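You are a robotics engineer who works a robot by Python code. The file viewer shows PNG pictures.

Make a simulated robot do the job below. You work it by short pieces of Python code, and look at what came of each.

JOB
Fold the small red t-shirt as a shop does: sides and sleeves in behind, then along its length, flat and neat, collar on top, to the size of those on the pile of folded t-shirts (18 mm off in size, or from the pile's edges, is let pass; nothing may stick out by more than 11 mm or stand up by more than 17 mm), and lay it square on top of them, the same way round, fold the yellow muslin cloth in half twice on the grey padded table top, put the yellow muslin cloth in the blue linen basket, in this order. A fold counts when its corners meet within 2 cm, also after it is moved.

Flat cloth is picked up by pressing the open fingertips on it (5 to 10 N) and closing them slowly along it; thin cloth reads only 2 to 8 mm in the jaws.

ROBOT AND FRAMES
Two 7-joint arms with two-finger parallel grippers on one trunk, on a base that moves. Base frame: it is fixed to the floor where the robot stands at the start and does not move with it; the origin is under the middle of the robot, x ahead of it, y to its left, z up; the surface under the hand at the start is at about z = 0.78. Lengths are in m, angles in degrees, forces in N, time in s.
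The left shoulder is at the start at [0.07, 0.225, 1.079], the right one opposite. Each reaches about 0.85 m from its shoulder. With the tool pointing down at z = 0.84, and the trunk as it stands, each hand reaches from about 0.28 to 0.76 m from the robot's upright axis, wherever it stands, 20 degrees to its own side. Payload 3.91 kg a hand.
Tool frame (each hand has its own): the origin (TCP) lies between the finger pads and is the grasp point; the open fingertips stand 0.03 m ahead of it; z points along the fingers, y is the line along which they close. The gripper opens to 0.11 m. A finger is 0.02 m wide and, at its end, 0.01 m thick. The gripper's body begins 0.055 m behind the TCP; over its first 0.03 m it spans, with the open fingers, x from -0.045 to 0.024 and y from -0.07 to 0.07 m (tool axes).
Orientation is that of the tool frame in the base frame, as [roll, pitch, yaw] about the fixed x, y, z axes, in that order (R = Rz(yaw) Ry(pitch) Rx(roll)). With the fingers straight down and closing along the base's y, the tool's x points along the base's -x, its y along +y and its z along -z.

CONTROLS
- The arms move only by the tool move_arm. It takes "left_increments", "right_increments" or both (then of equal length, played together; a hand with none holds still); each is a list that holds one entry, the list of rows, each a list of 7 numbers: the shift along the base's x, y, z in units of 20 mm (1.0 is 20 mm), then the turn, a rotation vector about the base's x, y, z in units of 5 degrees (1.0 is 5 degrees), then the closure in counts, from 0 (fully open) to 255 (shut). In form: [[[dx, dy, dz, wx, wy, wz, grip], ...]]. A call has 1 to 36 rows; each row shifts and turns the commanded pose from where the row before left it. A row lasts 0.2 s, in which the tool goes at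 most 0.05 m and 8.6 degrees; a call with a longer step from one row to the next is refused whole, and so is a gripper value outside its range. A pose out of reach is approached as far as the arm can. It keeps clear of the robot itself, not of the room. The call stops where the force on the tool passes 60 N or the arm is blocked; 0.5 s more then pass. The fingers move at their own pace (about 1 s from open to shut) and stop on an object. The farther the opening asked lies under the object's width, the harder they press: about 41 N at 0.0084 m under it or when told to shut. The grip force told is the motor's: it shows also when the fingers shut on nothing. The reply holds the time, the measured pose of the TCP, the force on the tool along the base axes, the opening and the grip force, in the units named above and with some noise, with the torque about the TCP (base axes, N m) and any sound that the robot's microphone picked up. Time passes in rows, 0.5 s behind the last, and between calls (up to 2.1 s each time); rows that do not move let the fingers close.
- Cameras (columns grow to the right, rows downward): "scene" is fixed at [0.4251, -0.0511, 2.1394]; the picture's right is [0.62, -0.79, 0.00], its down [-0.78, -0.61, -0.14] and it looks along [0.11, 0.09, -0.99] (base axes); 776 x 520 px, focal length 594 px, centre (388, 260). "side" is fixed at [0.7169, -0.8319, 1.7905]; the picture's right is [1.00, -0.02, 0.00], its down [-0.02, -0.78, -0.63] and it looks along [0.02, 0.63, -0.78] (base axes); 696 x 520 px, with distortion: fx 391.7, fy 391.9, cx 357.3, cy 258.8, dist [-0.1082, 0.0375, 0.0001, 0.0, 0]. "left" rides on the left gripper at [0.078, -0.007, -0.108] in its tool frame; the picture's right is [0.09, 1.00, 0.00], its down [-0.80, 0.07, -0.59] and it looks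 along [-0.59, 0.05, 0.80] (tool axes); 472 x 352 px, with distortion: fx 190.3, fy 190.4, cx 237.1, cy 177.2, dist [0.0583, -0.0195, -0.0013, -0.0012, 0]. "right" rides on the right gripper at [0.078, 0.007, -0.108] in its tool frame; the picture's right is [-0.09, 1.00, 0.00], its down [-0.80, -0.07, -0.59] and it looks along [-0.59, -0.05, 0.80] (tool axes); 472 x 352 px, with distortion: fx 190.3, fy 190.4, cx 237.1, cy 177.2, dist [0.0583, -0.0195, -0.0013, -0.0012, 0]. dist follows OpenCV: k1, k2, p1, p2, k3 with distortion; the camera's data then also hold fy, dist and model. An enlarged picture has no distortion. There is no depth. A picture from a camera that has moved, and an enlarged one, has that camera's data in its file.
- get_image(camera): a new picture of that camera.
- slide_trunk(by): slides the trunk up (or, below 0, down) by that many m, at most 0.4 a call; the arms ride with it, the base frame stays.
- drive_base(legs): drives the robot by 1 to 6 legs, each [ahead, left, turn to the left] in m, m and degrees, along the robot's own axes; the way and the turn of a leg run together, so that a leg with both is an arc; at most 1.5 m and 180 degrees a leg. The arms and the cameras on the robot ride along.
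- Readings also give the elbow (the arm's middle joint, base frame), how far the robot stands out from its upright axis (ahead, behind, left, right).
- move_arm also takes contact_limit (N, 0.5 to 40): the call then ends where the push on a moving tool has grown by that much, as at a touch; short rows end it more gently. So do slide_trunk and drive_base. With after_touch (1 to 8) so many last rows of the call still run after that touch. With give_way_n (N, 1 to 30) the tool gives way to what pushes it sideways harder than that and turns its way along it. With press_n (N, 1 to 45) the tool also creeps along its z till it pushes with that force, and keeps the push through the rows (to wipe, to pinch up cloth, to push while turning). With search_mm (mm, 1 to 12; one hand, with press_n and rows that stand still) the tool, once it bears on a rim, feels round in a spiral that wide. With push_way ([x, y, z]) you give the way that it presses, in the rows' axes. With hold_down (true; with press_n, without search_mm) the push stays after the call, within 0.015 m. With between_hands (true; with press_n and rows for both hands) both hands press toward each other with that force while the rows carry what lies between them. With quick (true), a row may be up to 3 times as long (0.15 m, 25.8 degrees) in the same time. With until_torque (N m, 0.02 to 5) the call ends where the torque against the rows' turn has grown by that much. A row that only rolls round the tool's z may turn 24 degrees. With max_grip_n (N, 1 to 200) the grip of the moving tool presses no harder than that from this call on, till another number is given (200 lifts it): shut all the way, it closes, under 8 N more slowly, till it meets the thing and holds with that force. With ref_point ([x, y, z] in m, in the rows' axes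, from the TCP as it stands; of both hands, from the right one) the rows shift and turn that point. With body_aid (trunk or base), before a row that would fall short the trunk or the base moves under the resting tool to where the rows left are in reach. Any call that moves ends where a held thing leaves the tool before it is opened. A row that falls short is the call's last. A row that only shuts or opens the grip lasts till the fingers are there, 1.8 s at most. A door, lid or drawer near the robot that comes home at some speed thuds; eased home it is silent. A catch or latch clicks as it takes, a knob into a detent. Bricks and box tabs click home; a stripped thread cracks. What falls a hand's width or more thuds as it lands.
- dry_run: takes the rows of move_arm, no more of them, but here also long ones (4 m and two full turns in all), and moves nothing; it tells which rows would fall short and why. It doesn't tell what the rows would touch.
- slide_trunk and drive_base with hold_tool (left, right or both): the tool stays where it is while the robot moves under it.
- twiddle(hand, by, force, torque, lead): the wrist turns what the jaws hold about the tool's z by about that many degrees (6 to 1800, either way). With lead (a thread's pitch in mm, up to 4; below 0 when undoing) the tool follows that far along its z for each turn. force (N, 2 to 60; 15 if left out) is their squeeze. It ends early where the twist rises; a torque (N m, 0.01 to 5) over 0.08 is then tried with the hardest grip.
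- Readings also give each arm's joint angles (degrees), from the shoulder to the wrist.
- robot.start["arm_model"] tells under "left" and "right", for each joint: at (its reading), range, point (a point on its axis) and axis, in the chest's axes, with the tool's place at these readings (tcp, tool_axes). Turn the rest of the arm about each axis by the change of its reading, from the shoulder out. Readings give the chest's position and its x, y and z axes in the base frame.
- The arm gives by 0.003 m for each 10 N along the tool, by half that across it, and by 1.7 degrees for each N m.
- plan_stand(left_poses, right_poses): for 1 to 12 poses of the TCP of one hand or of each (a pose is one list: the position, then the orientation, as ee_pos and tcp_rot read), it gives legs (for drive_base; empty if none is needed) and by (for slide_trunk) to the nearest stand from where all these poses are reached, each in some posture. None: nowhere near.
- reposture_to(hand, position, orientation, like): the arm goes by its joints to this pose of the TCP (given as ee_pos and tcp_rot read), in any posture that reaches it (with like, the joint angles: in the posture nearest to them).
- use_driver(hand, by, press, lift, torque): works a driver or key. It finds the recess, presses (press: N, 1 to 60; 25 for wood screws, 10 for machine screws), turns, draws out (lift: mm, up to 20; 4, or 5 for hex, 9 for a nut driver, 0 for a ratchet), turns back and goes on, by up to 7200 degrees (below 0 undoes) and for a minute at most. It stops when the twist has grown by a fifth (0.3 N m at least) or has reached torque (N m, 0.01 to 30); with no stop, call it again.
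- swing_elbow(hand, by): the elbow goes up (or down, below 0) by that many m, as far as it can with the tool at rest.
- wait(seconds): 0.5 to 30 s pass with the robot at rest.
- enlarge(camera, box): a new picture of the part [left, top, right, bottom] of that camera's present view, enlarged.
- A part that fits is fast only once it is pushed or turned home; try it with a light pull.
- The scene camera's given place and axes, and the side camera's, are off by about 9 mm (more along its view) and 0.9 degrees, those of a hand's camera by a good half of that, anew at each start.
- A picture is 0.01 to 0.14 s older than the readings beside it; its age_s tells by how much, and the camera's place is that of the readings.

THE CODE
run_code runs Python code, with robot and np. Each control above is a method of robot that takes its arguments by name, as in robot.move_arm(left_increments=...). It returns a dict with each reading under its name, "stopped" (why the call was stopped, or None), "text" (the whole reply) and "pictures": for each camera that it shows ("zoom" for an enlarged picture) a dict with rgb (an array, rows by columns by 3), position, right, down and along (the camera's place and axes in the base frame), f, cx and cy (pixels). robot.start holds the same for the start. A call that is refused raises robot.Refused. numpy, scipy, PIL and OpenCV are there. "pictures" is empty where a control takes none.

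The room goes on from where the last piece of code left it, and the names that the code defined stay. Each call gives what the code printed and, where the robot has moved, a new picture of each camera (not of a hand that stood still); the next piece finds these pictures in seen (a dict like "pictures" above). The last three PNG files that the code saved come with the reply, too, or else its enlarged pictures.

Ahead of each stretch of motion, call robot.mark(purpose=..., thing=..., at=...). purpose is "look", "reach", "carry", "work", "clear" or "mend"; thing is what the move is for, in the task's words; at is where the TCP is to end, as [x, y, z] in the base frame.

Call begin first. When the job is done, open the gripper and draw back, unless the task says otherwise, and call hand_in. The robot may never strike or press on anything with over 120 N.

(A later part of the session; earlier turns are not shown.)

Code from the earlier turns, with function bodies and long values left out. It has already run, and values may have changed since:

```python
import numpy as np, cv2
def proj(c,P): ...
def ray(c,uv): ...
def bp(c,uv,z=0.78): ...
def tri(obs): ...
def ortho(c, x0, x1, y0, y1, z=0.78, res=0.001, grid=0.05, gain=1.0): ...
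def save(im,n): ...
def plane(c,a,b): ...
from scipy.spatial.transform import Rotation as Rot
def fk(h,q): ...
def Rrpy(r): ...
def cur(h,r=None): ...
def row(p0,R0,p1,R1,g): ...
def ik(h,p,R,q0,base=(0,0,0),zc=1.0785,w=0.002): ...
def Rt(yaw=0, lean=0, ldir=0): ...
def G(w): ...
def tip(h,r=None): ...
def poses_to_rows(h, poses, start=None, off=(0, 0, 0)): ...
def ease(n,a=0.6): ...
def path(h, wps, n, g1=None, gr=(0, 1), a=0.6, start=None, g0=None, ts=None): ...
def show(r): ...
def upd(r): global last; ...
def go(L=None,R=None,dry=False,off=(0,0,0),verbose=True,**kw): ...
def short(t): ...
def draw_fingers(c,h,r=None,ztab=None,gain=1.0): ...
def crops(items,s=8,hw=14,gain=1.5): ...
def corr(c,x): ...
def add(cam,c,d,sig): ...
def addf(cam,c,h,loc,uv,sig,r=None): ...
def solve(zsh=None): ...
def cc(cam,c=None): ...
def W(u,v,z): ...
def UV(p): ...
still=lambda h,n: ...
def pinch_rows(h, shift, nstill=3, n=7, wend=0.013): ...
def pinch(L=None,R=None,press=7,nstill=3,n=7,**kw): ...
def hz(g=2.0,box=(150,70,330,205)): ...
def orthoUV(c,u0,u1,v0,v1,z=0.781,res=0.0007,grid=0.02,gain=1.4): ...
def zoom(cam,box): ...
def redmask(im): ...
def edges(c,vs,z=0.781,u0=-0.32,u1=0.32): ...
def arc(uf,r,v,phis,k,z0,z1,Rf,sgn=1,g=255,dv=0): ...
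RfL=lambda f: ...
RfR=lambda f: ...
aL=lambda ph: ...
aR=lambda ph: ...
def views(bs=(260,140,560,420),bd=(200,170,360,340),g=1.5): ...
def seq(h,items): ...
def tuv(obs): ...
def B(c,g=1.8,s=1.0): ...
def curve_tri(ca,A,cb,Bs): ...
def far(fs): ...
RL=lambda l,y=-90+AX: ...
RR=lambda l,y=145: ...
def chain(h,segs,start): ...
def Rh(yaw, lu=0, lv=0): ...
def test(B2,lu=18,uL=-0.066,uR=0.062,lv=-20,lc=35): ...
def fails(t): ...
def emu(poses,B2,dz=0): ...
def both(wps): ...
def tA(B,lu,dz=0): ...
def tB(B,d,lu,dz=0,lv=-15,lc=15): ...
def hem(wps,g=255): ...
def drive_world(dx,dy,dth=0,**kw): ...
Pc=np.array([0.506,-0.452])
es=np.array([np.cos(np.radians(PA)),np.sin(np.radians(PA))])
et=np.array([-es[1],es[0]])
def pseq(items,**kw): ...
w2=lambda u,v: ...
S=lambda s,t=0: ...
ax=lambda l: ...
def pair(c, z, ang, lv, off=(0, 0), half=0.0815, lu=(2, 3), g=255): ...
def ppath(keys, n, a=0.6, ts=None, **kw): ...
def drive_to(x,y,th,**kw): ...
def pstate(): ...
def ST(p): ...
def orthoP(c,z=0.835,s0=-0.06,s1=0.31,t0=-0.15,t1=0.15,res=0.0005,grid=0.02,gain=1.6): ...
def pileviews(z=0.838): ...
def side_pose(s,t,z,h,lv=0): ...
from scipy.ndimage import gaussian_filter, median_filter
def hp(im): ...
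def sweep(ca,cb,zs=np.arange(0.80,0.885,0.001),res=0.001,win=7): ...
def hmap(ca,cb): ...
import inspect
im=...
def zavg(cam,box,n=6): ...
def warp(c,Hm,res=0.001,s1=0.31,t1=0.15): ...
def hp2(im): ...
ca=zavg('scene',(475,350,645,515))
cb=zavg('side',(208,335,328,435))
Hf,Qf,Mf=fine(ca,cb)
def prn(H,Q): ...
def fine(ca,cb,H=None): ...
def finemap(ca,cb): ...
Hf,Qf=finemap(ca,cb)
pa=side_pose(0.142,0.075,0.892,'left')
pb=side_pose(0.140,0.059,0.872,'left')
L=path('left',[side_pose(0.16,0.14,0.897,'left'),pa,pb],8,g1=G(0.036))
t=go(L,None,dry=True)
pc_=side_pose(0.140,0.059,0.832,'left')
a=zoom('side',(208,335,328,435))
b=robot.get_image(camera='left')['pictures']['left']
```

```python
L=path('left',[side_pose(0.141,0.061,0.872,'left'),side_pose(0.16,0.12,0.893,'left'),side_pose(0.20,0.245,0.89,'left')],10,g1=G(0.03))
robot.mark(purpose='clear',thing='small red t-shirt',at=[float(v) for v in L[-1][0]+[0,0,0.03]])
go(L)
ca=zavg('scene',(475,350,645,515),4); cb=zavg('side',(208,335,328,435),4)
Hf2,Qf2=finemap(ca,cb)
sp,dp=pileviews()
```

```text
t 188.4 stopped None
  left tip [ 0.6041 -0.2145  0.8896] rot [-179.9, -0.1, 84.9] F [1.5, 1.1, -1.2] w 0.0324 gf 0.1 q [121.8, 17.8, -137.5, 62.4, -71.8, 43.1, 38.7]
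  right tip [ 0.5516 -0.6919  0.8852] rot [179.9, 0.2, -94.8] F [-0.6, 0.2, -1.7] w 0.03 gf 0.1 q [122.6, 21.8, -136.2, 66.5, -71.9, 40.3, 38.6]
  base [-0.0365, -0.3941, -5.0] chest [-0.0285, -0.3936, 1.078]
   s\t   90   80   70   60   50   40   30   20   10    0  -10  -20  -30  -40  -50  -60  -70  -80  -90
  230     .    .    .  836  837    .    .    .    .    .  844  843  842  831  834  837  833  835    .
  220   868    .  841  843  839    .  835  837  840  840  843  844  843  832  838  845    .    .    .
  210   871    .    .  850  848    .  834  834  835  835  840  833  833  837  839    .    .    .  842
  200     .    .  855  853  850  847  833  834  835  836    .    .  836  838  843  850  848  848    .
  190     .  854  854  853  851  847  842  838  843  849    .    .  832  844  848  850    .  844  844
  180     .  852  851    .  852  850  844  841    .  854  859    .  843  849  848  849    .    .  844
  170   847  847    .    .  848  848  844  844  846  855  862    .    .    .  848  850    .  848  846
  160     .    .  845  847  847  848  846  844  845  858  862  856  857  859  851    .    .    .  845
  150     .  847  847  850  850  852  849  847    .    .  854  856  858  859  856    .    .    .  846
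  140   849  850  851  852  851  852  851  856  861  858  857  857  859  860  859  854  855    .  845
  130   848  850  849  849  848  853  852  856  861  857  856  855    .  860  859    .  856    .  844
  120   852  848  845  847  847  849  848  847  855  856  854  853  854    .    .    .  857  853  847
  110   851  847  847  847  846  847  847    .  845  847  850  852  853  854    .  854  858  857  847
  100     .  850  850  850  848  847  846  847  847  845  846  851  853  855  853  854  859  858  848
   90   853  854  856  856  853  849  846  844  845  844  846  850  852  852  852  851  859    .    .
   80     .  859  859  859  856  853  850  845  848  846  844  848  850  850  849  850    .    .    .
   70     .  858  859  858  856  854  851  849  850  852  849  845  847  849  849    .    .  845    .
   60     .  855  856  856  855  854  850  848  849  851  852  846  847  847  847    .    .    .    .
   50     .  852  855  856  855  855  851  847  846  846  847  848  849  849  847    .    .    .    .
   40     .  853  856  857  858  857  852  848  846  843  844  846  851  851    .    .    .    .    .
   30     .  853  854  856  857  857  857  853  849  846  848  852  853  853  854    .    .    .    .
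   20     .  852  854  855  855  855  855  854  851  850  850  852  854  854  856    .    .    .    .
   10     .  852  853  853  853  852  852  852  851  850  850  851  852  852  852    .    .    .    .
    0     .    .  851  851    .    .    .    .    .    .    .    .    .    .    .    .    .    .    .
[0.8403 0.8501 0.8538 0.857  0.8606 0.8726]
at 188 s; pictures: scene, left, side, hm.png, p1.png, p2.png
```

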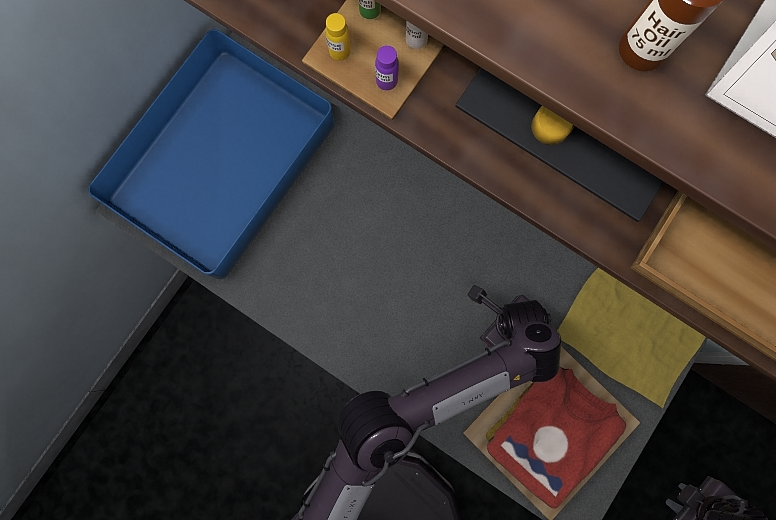

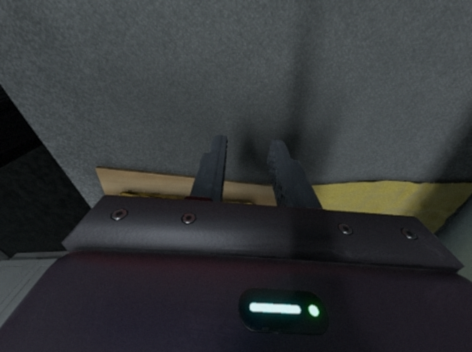

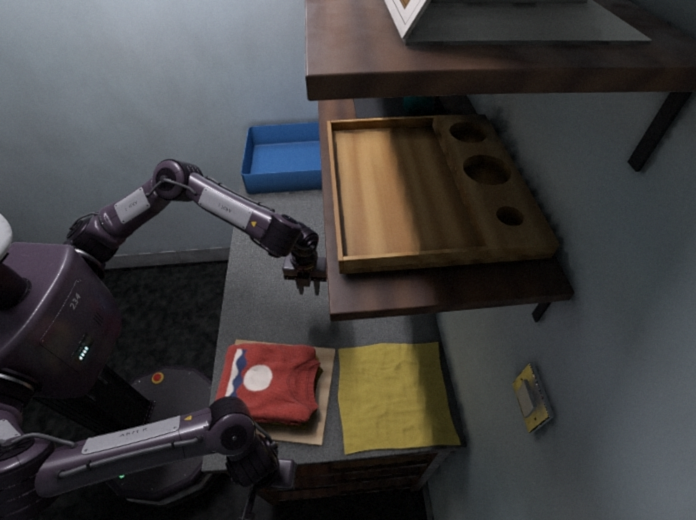

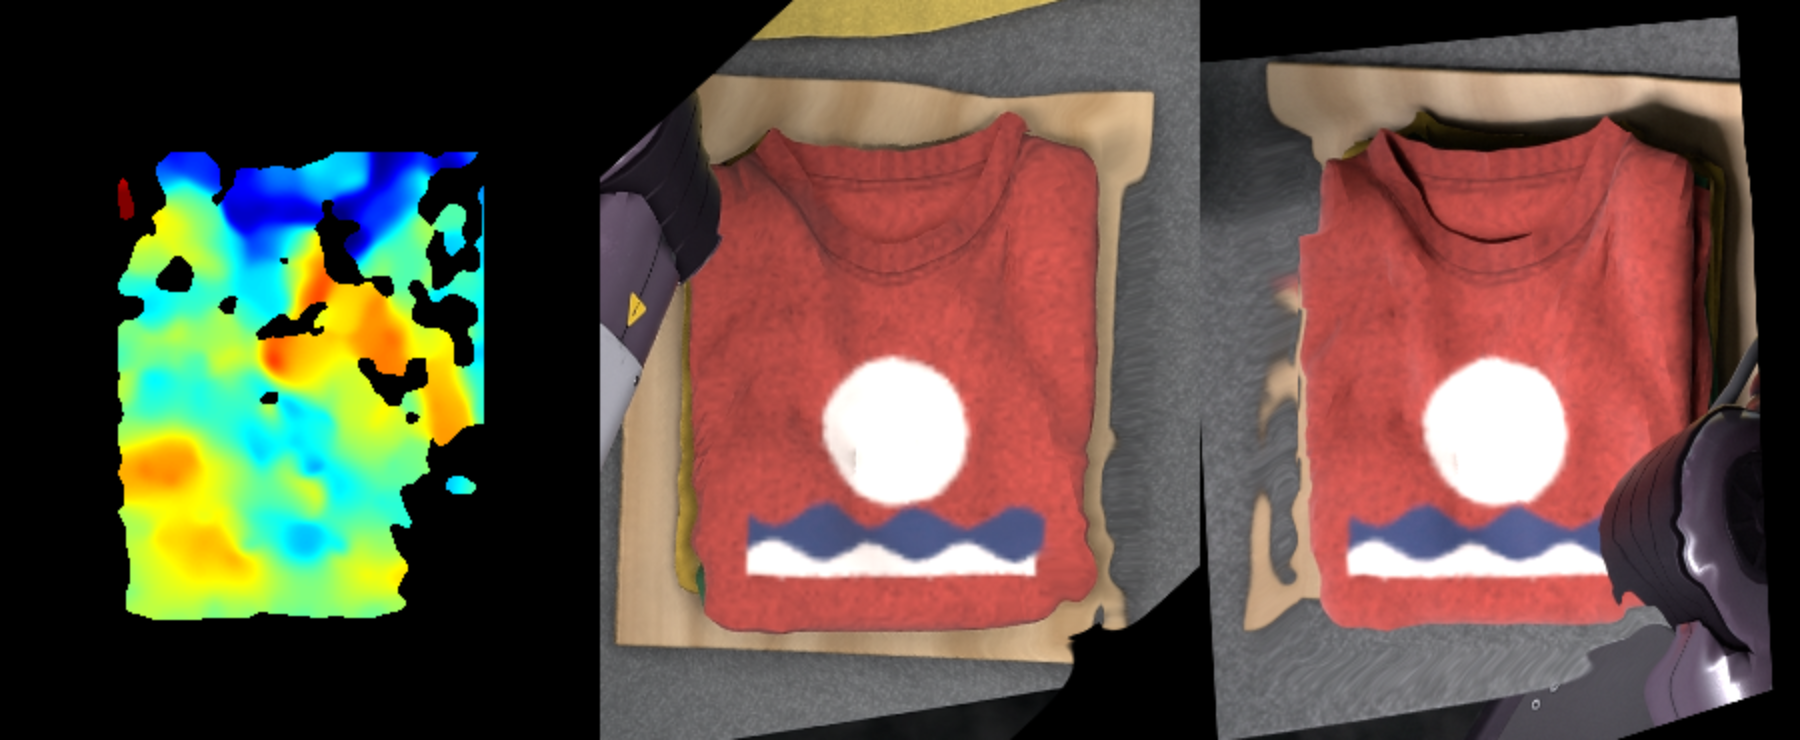

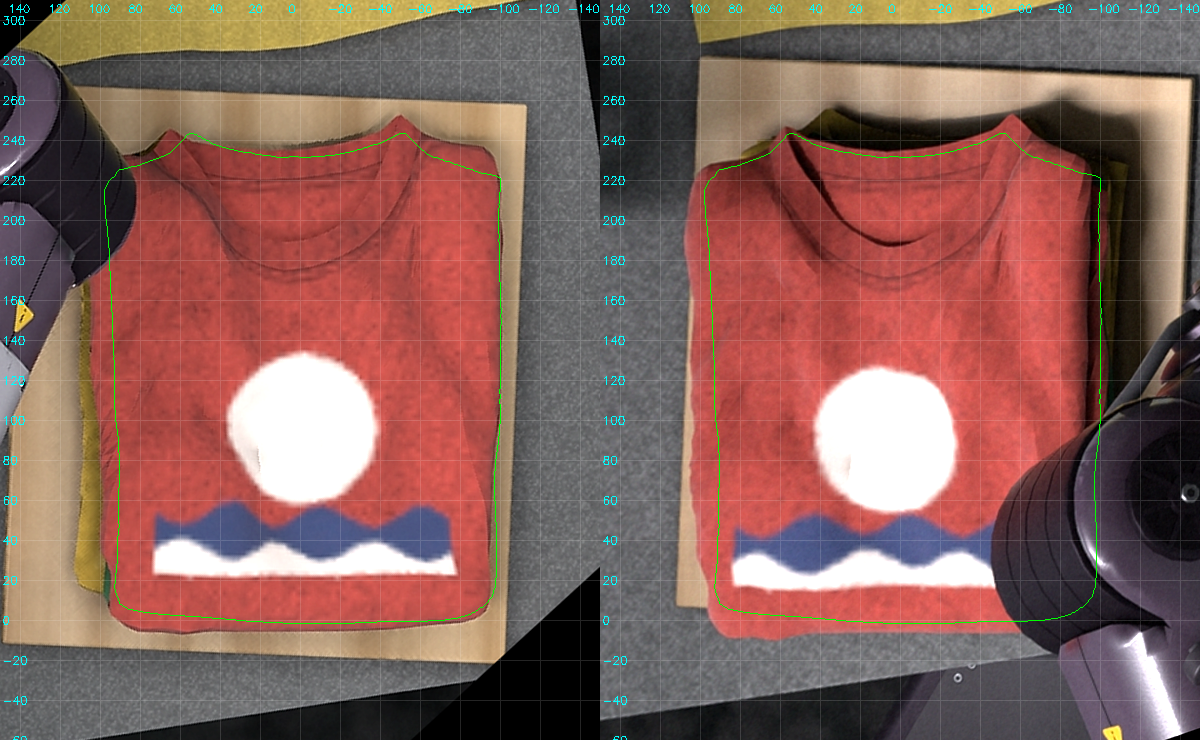

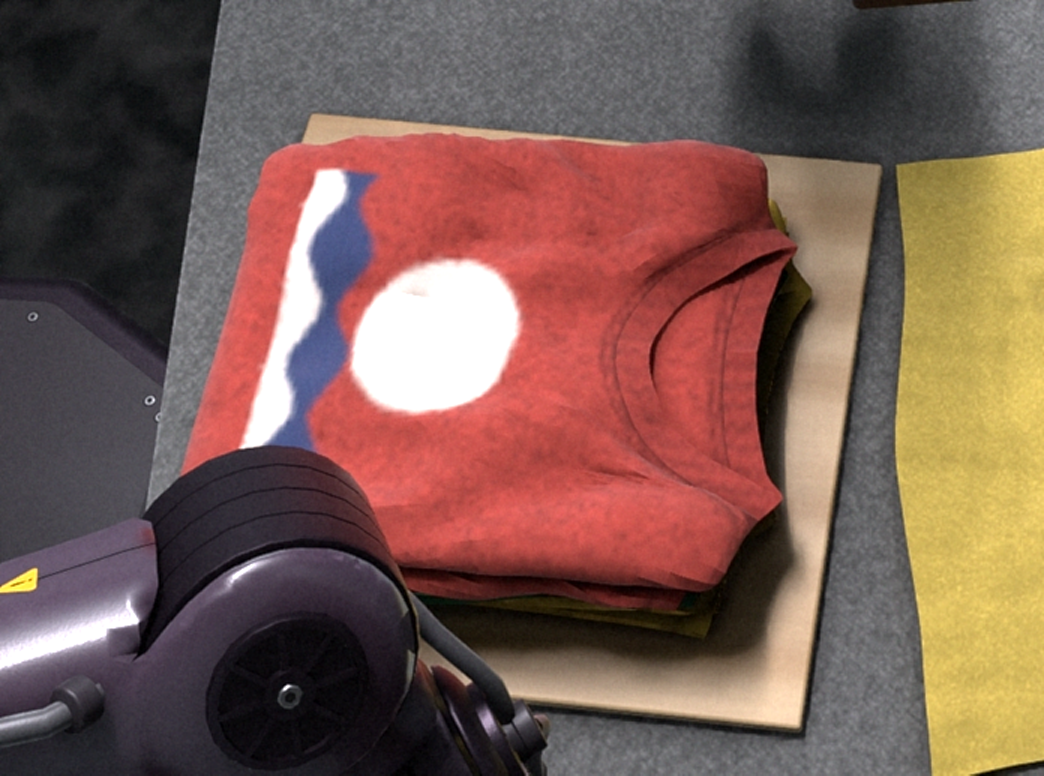

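```python
def sp2_(s,t,z,h,lean):
    p,R=side_pose(s,t,z,h); sg=1 if h=='left' else -1
    return p,Rot.from_rotvec(np.r_[es,0]*np.radians(-sg*lean))*R
l1=sp2_(0.078,0.064,0.875,'left',8); r1=sp2_(0.128,-0.052,0.875,'right',8)
l2=sp2_(0.078,0.064,0.836,'left',8); r2=sp2_(0.128,-0.052,0.835,'right',8)
print(l1[1].apply([0,0,1]),r1[1].apply([0,0,1]))
L=path('left',[sp2_(0.11,0.11,0.893,'left',6),l1],9,g1=G(0.02)); R=path('right',[sp2_(0.145,-0.11,0.893,'right',6),r1],9,g1=G(0.036))
L2=path('left',[l2],7,a=0.3,start=l1,g0=G(0.02)); R2=path('right',[r2],7,a=0.3,start=r1,g0=G(0.036))
t=go(L+L2,R+R2,dry=True); print(short(t))
if not fails(t):
    robot.mark(purpose='reach',thing='small red t-shirt',at=[float(v) for v in r1[0]+[0,0,0.03]])
    go(L,R)
    robot.mark(purpose='work',thing='small red t-shirt',at=[float(v) for v in r2[0]+[0,0,0.03]])
    go(path('left',[l2],7,a=0.3),path('right',[r2],7,a=0.3),contact_limit=8)
    L=path('left',[sp2_(0.079,0.066,0.874,'left',8),sp2_(0.11,0.125,0.895,'left',5),side_pose(0.19,0.25,0.895,'left')],11,g1=G(0.028))
    R=path('right',[sp2_(0.129,-0.054,0.874,'right',8),sp2_(0.15,-0.125,0.895,'right',5),side_pose(0.20,-0.25,0.895,'right')],11,g1=G(0.028))
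    robot.mark(purpose='clear',thing='small red t-shirt',at=[float(v) for v in R[-1][0]+[0,0,0.03]])
    go(L,R)
    ca=zavg('scene',(475,350,645,515),4); cb=zavg('side',(208,335,328,435),4)
    Hf3,Qf3=finemap(ca,cb)
    sp,dp=pileviews()
```

```text
[-0.0116 -0.1387 -0.9903] [ 0.0116  0.1387 -0.9903]
OK
t 191.0 stopped None
  left tip [ 0.4674 -0.3847  0.875 ] rot [179.9, 8.2, 85.5] F [3.3, 0.0, -1.6] w 0.0195 gf 0.0 q [120.7, 23.1, -114.5, 96.0, -66.7, 28.8, 74.9]
  right tip [ 0.5075 -0.5036  0.8748] rot [179.9, 7.6, -94.8] F [1.9, -1.2, -0.8] w 0.0359 gf 0.0 q [119.7, 17.7, -119.0, 82.6, -66.8, 33.6, 65.7]
  base [-0.0365, -0.3941, -5.0] chest [-0.0291, -0.3933, 1.0779]
t 193.2 stopped None
  left tip [ 0.4672 -0.3842  0.8363] rot [179.9, 8.2, 85.0] F [3.1, 2.0, 1.2] w 0.0191 gf 0.1 q [117.2, 22.8, -117.0, 96.6, -62.8, 25.1, 75.1]
  right tip [ 0.5075 -0.505   0.8357] rot [-179.6, 8.2, -94.6] F [1.4, 1.7, 2.1] w 0.0347 gf 0.0 q [115.3, 19.2, -119.3, 84.1, -63.4, 28.7, 66.5]
  base [-0.0365, -0.3941, -5.0] chest [-0.0293, -0.3932, 1.0783]
t 196.2 stopped None
  left tip [ 0.5952 -0.2083  0.8944] rot [-179.8, 0.3, 85.0] F [2.4, -0.2, 0.1] w 0.0265 gf 0.1 q [122.7, 20.5, -135.5, 65.0, -73.6, 41.2, 38.1]
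  right tip [ 0.5633 -0.7077  0.8947] rot [179.9, 0.0, -94.8] F [0.8, 0.9, -1.6] w 0.0289 gf 0.1 q [121.9, 19.4, -139.0, 60.1, -73.1, 43.8, 34.0]
  base [-0.0365, -0.3941, -5.0] chest [-0.0286, -0.3933, 1.0781]
   s\t   90   80   70   60   50   40   30   20   10    0  -10  -20  -30  -40  -50  -60  -70  -80  -90
  230     .    .  837  836  837    .    .    .    .    .    .  843  842  831  833  836    .  836  838
  220     .    .  841  842  839    .  835  837  839  840  842  843  841  832  837    .    .    .    .
  210   858    .    .  850  848  837  835  834  835  835  839  834  832  837  838  844  853  855    .
  200   862    .  854  853  850  846  833  835  836  836  836    .  837  838  839  848    .    .  843
  190   857  854  854  853  851  847  841  838  843  848  854    .  840  839  846  846    .    .  847
  180   852  852  851    .  852  849  843  841  842  852  858    .  833    .  844  844  841    .    .
  170   848  848    .    .  849  848  845  845  846  853  860  855  844    .  843  843    .    .  841
  160     .    .  845  847  847  847  846  845  845  849    .  856  855  849  844  843  847  840  840
  150     .  846  847  850  850  852  849    .  845  851  853  854  853  850  846  844    .    .  846
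  140   849  850  852  852  852  852    .    .  861  858  856  854  852  851  850  847  849  851    .
  130   848  850  849  850  850  853  853  850  860  858  855  852  853  854  852    .  850    .    .
  120   851  847  845  848  848  846  848  842  855  857  853  851  852  854  851    .    .    .  843
  110     .  845  845  845  844  844  846  847  846  850  849  849  851  852  848    .  844    .    .
  100     .  845  845  846  844  842  843  846  845  846  845  846  850  851  846  843    .  831    .
   90   847  847  849  850  846  844  844  845  845  845  845  847  850  849  845  843  836    .  856
   80   850  850  850  853  848  847  847  846  848  849  847  847  849  848  845    .    .    .    .
   70   849  849  849  850  849  850  851  850  852  854  851  845  847  847  846    .    .    .    .
   60   848  847  846  847  848  851  851  851  851  851  850  845  848  847  845    .    .    .    .
   50     .  846  846  847  850  854  853  850  848  845  846  848  849  848  845    .    .    .    .
   40     .  850  850  852  854  855  854  852  847  843  844  848  851  848  847    .    .    .    .
   30     .  852  852  854  855  855  856  854  849  846  848  853  853  851  849  853  854    .    .
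   20     .  852  852  853  854  854  854  853  851  849  850  852  854  853  854  855  856    .    .
   10     .  851  852  852  851  850  851  851  850  850  850  851  852  851  853  855  858    .    .
    0     .    .    .  850    .    .    .    .    .    .    .    .    .    .    .    .    .    .    .
[0.839  0.8484 0.8515 0.8538 0.859  0.8623]
at 196 s; pictures: scene, right, left, side, hm.png, p1.png, p2.png
```

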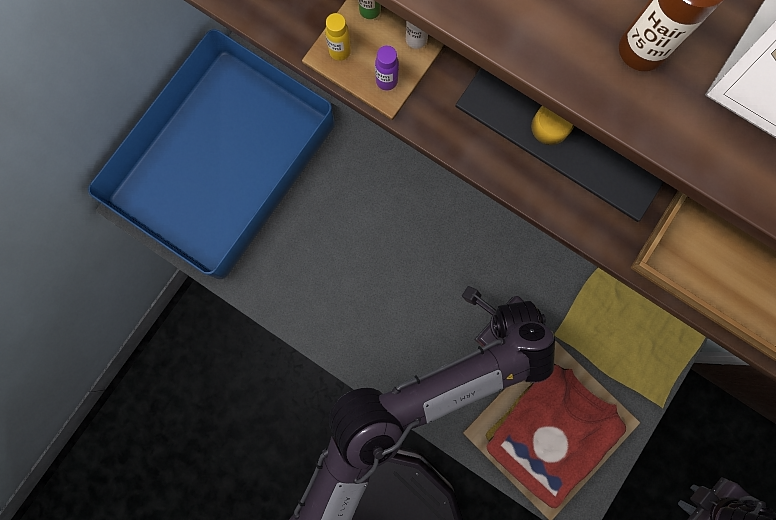

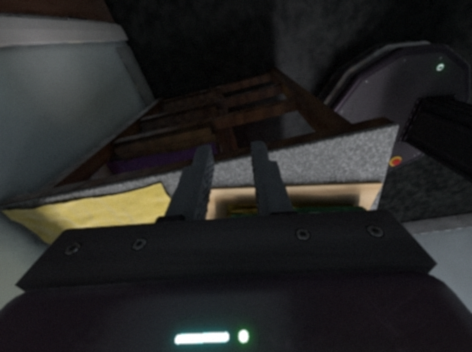

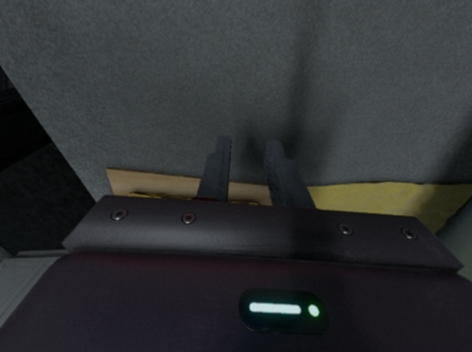

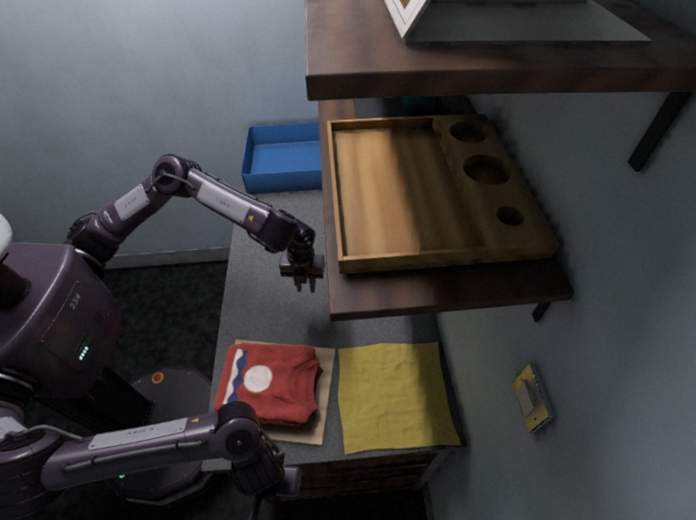

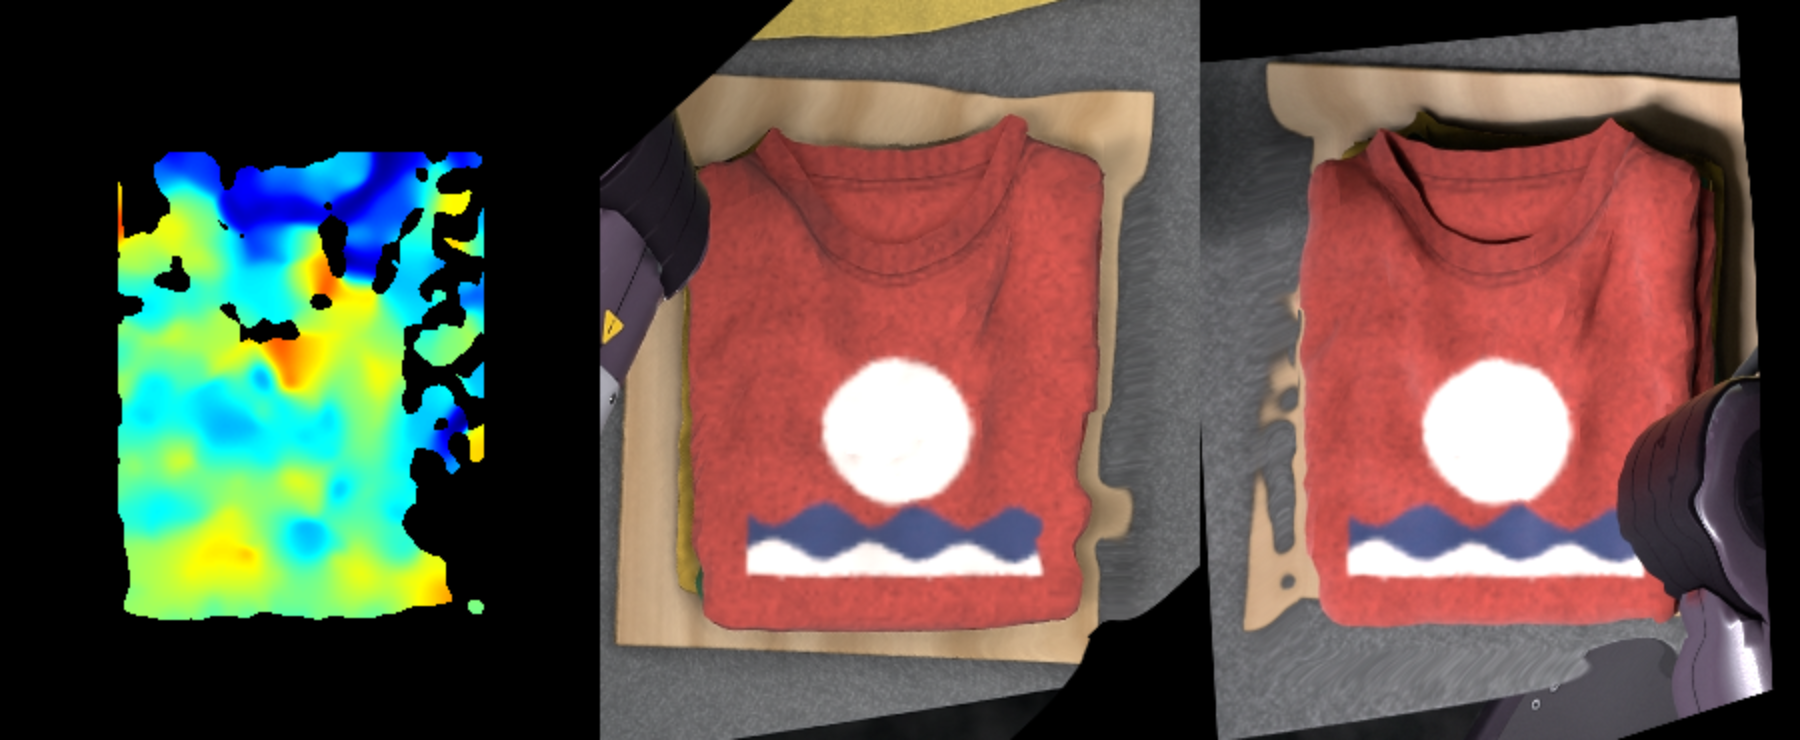

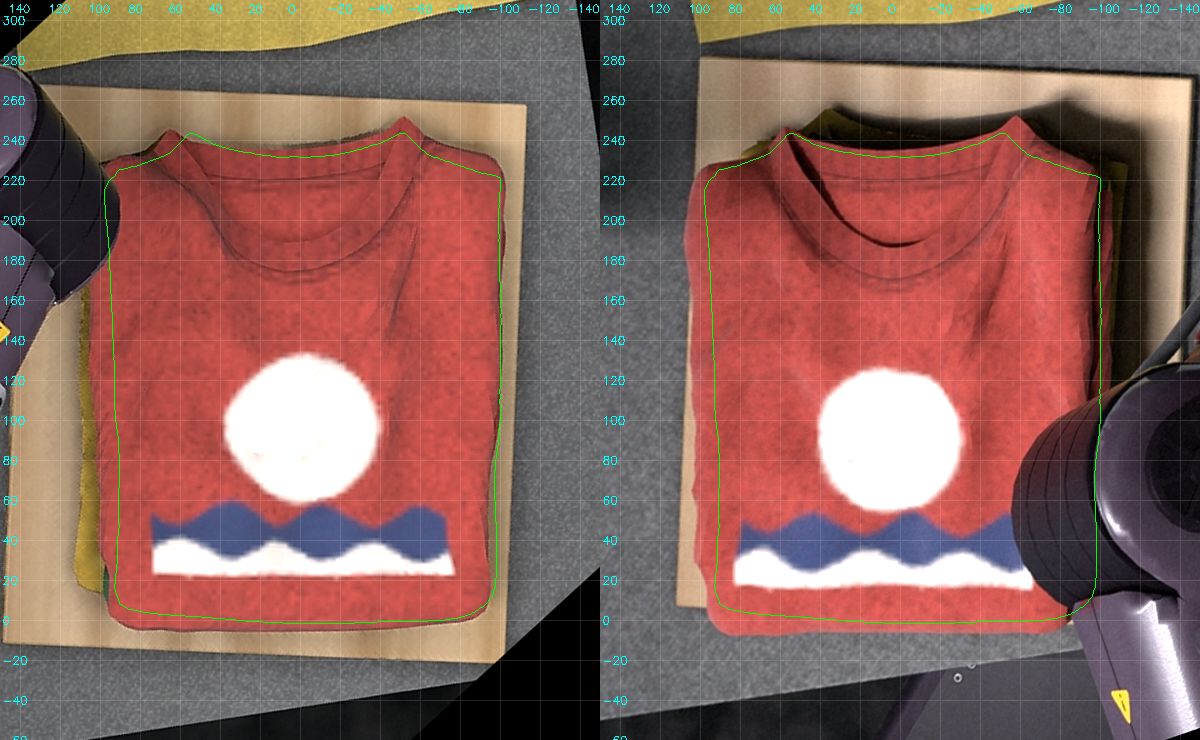

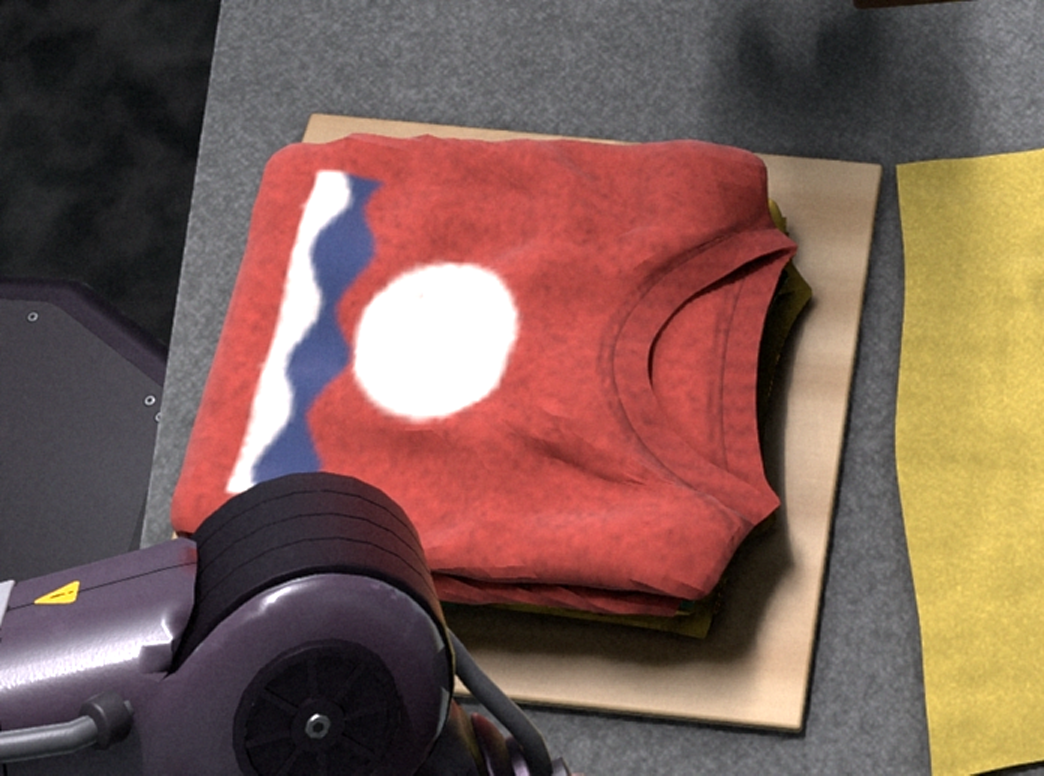

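```python
ms=zavg('scene',(535,245,735,420),3); md=zavg('side',(315,325,475,465),3)
i1=ortho(ms,0.62,1.0,-0.67,-0.28,z=0.781,res=0.0005,grid=0.02,gain=1.5); i2=ortho(md,0.62,1.0,-0.67,-0.28,z=0.781,res=0.0005,grid=0.02,gain=1.5)
save(np.hstack([i1,i2]),'m.png')
```

```text
at 196 s; pictures: m.png
```

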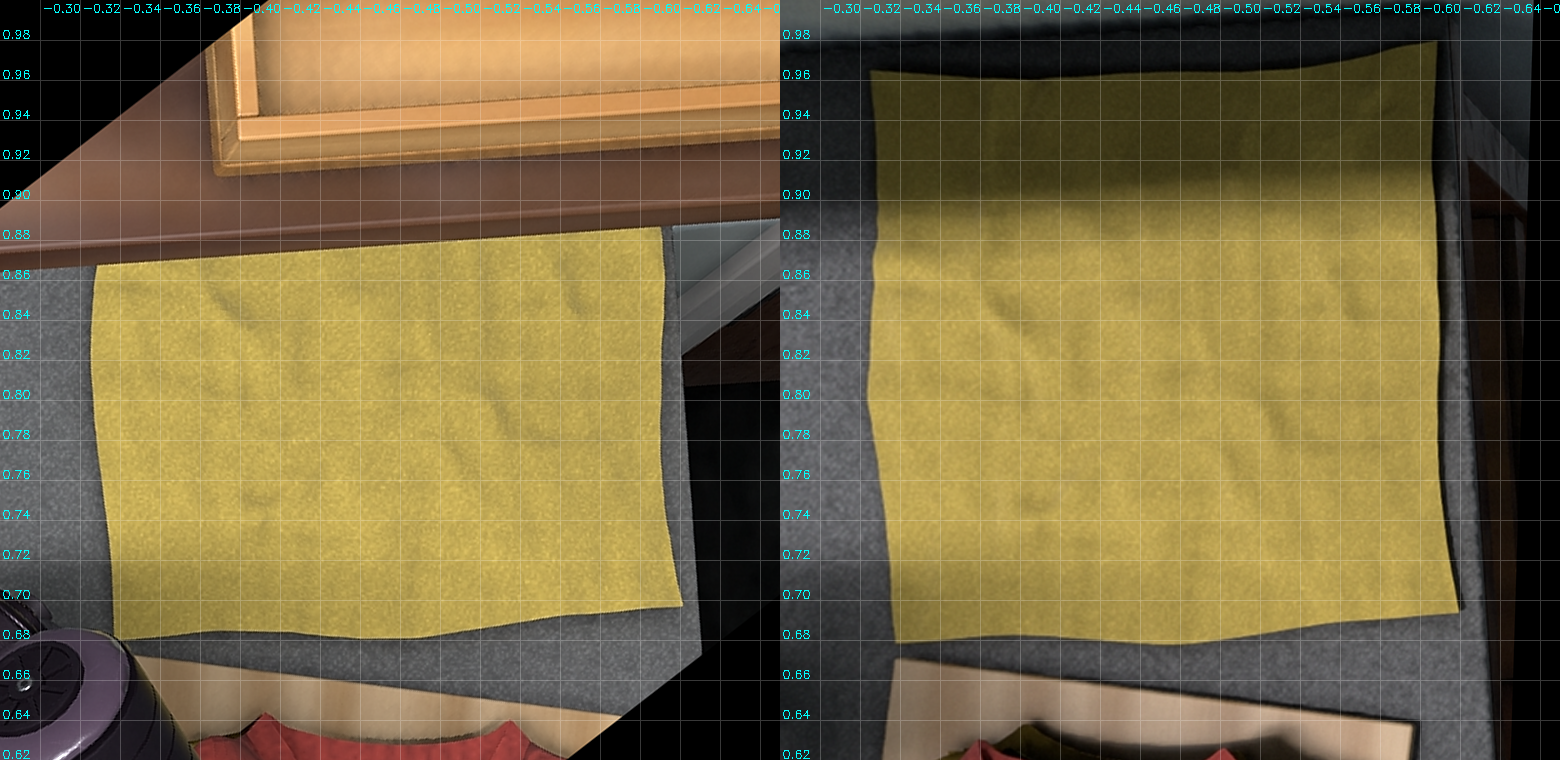

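```python
def PR(c,z,phi,half,lv=0,lo=(0,0),g=255,lw=(0,0),lwdir=0):
    # pair of poses: closing axis along heading phi, hands half to each side; lv leans fingers toward phi; lo leans each hand outward; lw leans toward world heading lwdir
    f=np.radians(phi); n=np.array([-np.sin(f),np.cos(f),0]); m=np.r_[c,z]; Rz=Rot.from_euler('z',phi,degrees=True); Ry=Rot.from_euler('y',-lv,degrees=True)
    a=np.radians(lwdir); ax=np.array([np.sin(a),-np.cos(a),0.])
    RL=Rot.from_rotvec(ax*np.radians(lw[0]))*Rz*Ry*Rot.from_euler('x',-lo[0],degrees=True)*Rt(-90)
    RR=Rot.from_rotvec(ax*np.radians(lw[1]))*Rz*Ry*Rot.from_euler('x',lo[1],degrees=True)*Rt(90)
    return (m+half*n,RL,g),(m-half*n,RR,g)
def U(phi): return np.array([np.cos(np.radians(phi)),np.sin(np.radians(phi))])
def tst(prs,B2,name=''):
    L=emu([p[0] for p in prs],B2); R=emu([p[1] for p in prs],B2)
    t=go(L,R,dry=True); print(name,B2,'->',short(t)[:400]); return t
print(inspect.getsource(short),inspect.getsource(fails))
c0=np.array([0.7025,-0.479])
seq=[PR(c0,0.86,3.3,0.128),PR(c0,0.78,3.3,0.128),PR(c0+[0.02,0],0.9,3.3,0.128,15),PR(c0+[0.03,0],1.05,3.3,0.128,35)]
tst(seq,(0.053,-0.402,-5),'pick'); tst(seq,(0.055,-0.44,-2),'pick')
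def fold1(C,phi,lw=(20,30),th=0):
    u=U(phi); F=C-0.1425*u   # free edge
    return [PR(F-0.035*u,1.05,phi,0.128,0,lw=lw,lwdir=th),PR(F+0.10*u,0.95,phi,0.128,0,lw=(lw[0]*.6,lw[1]*.6),lwdir=th),PR(F+0.237*u,0.85,phi,0.128,0,lw=(0,lw[1]*.3),lwdir=th),PR(F+0.13*u,0.87,phi,0.128,15),PR(F+0.03*u,0.79,phi,0.128,30),PR(F-0.03*u,0.81,phi,0.128,30)]
for phi,th,C in ((90,20,(0.53,0.10)),(70,20,(0.55,0.10)),(55,10,(0.56,0.05)),(45,0,(0.56,0.02)),(60,20,(0.55,0.12))):
    pre=[PR((0.6,0.0+0.55*np.sin(np.radians(th))),1.05,th,0.128,30)]
    tst(pre+fold1(np.array(C),phi,th=th),(0.04,0.0,th),'fold1 %d'%phi)
```

```text
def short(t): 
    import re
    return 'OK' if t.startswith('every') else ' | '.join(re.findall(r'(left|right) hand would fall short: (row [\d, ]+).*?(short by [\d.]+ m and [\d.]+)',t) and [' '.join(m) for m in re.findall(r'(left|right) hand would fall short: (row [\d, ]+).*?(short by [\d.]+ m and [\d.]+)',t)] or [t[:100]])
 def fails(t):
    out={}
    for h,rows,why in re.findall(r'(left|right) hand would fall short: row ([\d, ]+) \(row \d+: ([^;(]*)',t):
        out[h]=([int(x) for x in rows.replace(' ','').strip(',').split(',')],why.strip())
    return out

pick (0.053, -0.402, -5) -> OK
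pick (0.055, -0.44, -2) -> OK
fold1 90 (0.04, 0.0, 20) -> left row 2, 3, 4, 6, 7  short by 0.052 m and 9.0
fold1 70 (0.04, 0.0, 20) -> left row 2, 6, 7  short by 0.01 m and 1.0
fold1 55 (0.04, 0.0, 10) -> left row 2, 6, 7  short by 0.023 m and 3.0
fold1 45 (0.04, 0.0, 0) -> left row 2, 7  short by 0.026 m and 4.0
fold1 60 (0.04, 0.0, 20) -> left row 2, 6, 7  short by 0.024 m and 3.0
at 196 s; pictures: scene, side
```

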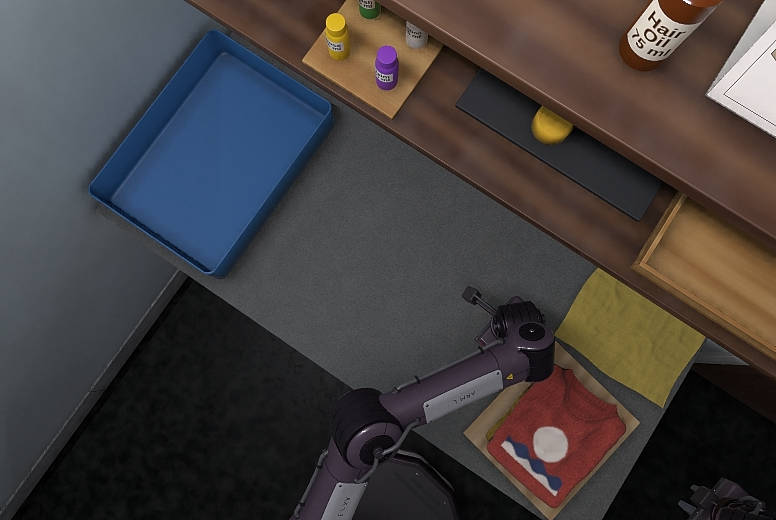

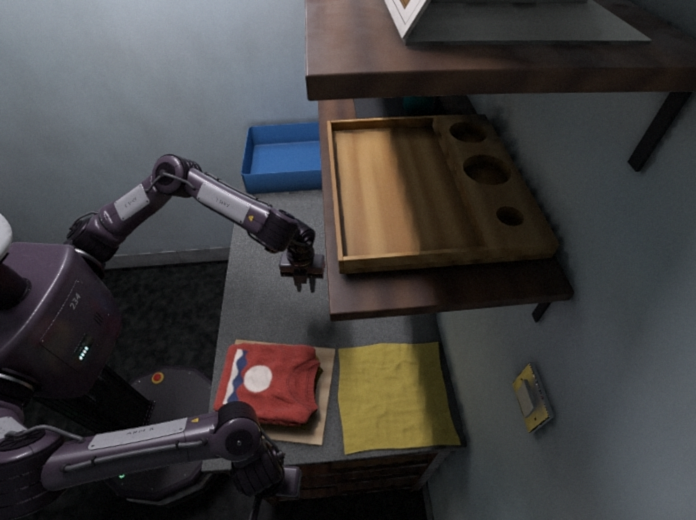

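```python
def fold1(C,phi,lw=(15,30),th=0,lve=25):
    u=U(phi); F=C-0.1425*u   # free edge
    return [PR(F-0.035*u,1.05,phi,0.128,0,lw=lw,lwdir=th),PR(F+0.10*u,0.95,phi,0.128,0,lw=(lw[0]*.6,lw[1]*.6),lwdir=th),PR(F+0.237*u,0.85,phi,0.128,0,lw=(0,lw[1]*.3),lwdir=th),PR(F+0.13*u,0.87,phi,0.128,12),PR(F+0.03*u,0.79,phi,0.128,lve),PR(F-0.025*u,0.81,phi,0.128,lve)]
def fold2(C,phi,sg=1):
    u=U(phi); C2=C-0.071*u; p2=phi-90; v=U(p2)*sg; lo=(9,9)
    return [PR(C2+0.13*v,0.85,p2,0.058,0,lo),PR(C2+0.13*v,0.78,p2,0.058,4*sg,lo),PR(C2,0.90,p2,0.058,4*sg,lo),PR(C2-0.12*v,0.79,p2,0.058,0,lo),PR(C2-0.17*v,0.79,p2,0.058,0,lo),PR(C2-0.13*v,0.95,p2,0.058,0,lo)]
for phi,th,C,bx in ((45,0,(0.56,0.08),0.0),(45,10,(0.56,0.12),0.0),(55,10,(0.56,0.14),0.0),(60,20,(0.56,0.2),0.0),(70,20,(0.55,0.2),0.0),(90,20,(0.53,0.2),0.0),(30,0,(0.56,0.05),0.0),(3,3,(0.56,0.03),0.02)):
    pre=[PR((0.62,0.0+0.6*np.sin(np.radians(th))),1.05,th,0.128,30)]
    tst(pre+fold1(np.array(C),phi,th=th),(bx,0.0,th),'fold1 %d'%phi)
    if phi>10: tst([PR((0.55,0.55*np.sin(np.radians(th))),0.9,th,0.128,0)]+fold2(np.array(C),phi),(bx,0.0,th),'    fold2')
```

```text
fold1 45 (0.0, 0.0, 0) -> right row 4, 5  short by 0.062 m and 3.0
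    fold2 (0.0, 0.0, 0) -> left row 2, 3  short by 0.025 m and 6.0
fold1 45 (0.0, 0.0, 10) -> right row 4  short by 0.028 m and 1.0
    fold2 (0.0, 0.0, 10) -> left row 2, 3  short by 0.062 m and 15.0
fold1 55 (0.0, 0.0, 10) -> right row 4, 5  short by 0.057 m and 3.0
    fold2 (0.0, 0.0, 10) -> left row 2, 3  short by 0.061 m and 13.0
fold1 60 (0.0, 0.0, 20) -> right row 4, 5  short by 0.053 m and 3.0
    fold2 (0.0, 0.0, 20) -> left row 2, 3, 4  short by 0.111 m and 23.0
fold1 70 (0.0, 0.0, 20) -> right row 4, 5  short by 0.062 m and 3.0
    fold2 (0.0, 0.0, 20) -> left row 2, 3, 4  short by 0.101 m and 17.0
fold1 90 (0.0, 0.0, 20) -> left row 6, 7  short by 0.021 m and 2.0 | right row 4, 5  short by 0.07 m and 4.0
    fold2 (0.0, 0.0, 20) -> left row 2, 3  short by 0.07 m and 7.0
fold1 30 (0.0, 0.0, 0) -> right row 4  short by 0.016 m and 1.0
    fold2 (0.0, 0.0, 0) -> left row 2, 3  short by 0.029 m and 8.0
fold1 3 (0.02, 0.0, 3) -> OK
at 196 s; pictures: scene, side
```

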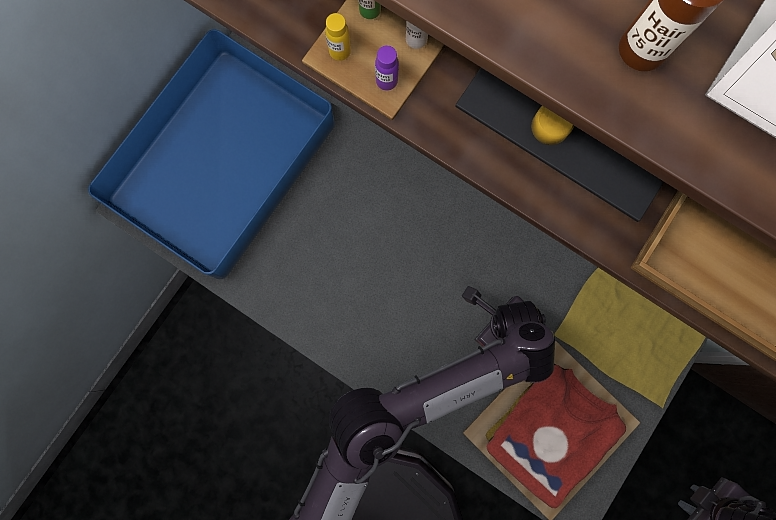

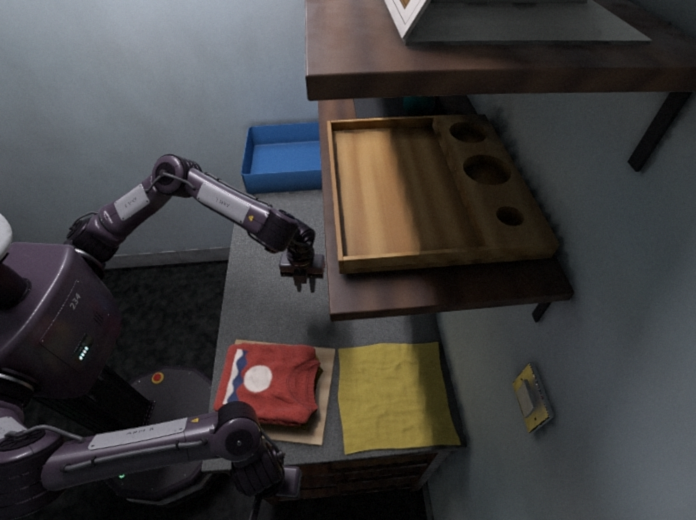

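```python
def fold2b(C,phi,lo=(14,4),sg=1):
    u=U(phi); C2=C-0.071*u; p2=phi+90; v=U(p2)*sg
    return [PR(C2+0.13*v,0.85,p2,0.058,0,lo),PR(C2+0.13*v,0.78,p2,0.058,4*sg,lo),PR(C2,0.90,p2,0.058,4*sg,lo),PR(C2-0.12*v,0.79,p2,0.058,0,lo),PR(C2-0.17*v,0.79,p2,0.058,0,lo),PR(C2-0.13*v,0.97,p2,0.058,0,lo)]
for phi,C,B2 in ((3,(0.60,0.05),(0.0,-0.10,20)),(3,(0.60,0.05),(0.03,-0.10,20)),(3,(0.60,0.05),(0.03,-0.16,20)),(3,(0.60,0.05),(0.03,-0.05,10)),(3,(0.60,0.05),(0.03,-0.2,30)),(-10,(0.60,0.05),(0.03,-0.10,15)),(-20,(0.60,0.05),(0.03,-0.05,10))):
    th=B2[2]; b=np.array(B2[:2])
    tst([PR(b+0.62*U(th),1.05,th,0.128,30)]+fold1(np.array(C),phi,lw=(30,30),th=th),B2,'fold1 %d'%phi)
    tst([PR(b+0.55*U(th),0.9,th,0.128,0),PR(b+0.53*U(th),0.9,th+45,0.1,0)]+fold2b(np.array(C),phi),B2,'    fold2')
```

```text
fold1 3 (0.0, -0.1, 20) -> left row 4, 5  short by 0.076 m and 7.0
    fold2 (0.0, -0.1, 20) -> right row 3, 4  short by 0.059 m and 11.0
fold1 3 (0.03, -0.1, 20) -> left row 4, 5  short by 0.05 m and 5.0
    fold2 (0.03, -0.1, 20) -> right row 3, 4  short by 0.043 m and 8.0
fold1 3 (0.03, -0.16, 20) -> left row 4, 5  short by 0.056 m and 5.0
    fold2 (0.03, -0.16, 20) -> right row 3, 4, 5  short by 0.107 m and 14.0
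fold1 3 (0.03, -0.05, 10) -> left row 4  short by 0.017 m and 2.0
    fold2 (0.03, -0.05, 10) -> left row 6, 7, 8  short by 0.162 m and 4.0 | right row 3, 4, 5  short by 0.08 m and 15.0
fold1 3 (0.03, -0.2, 30) -> left row 4, 5  short by 0.098 m and 10.0
    fold2 (0.03, -0.2, 30) -> right row 3, 4, 5  short by 0.075 m and 9.0
fold1 -10 (0.03, -0.1, 15) -> left row 4, 5  short by 0.056 m and 5.0
    fold2 (0.03, -0.1, 15) -> right row 3, 4, 5  short by 0.097 m and 10.0
fold1 -20 (0.03, -0.05, 10) -> left row 4, 5  short by 0.055 m and 5.0
    fold2 (0.03, -0.05, 10) -> right row 3, 4, 5  short by 0.093 m and 7.0
at 196 s; pictures: scene, side
```

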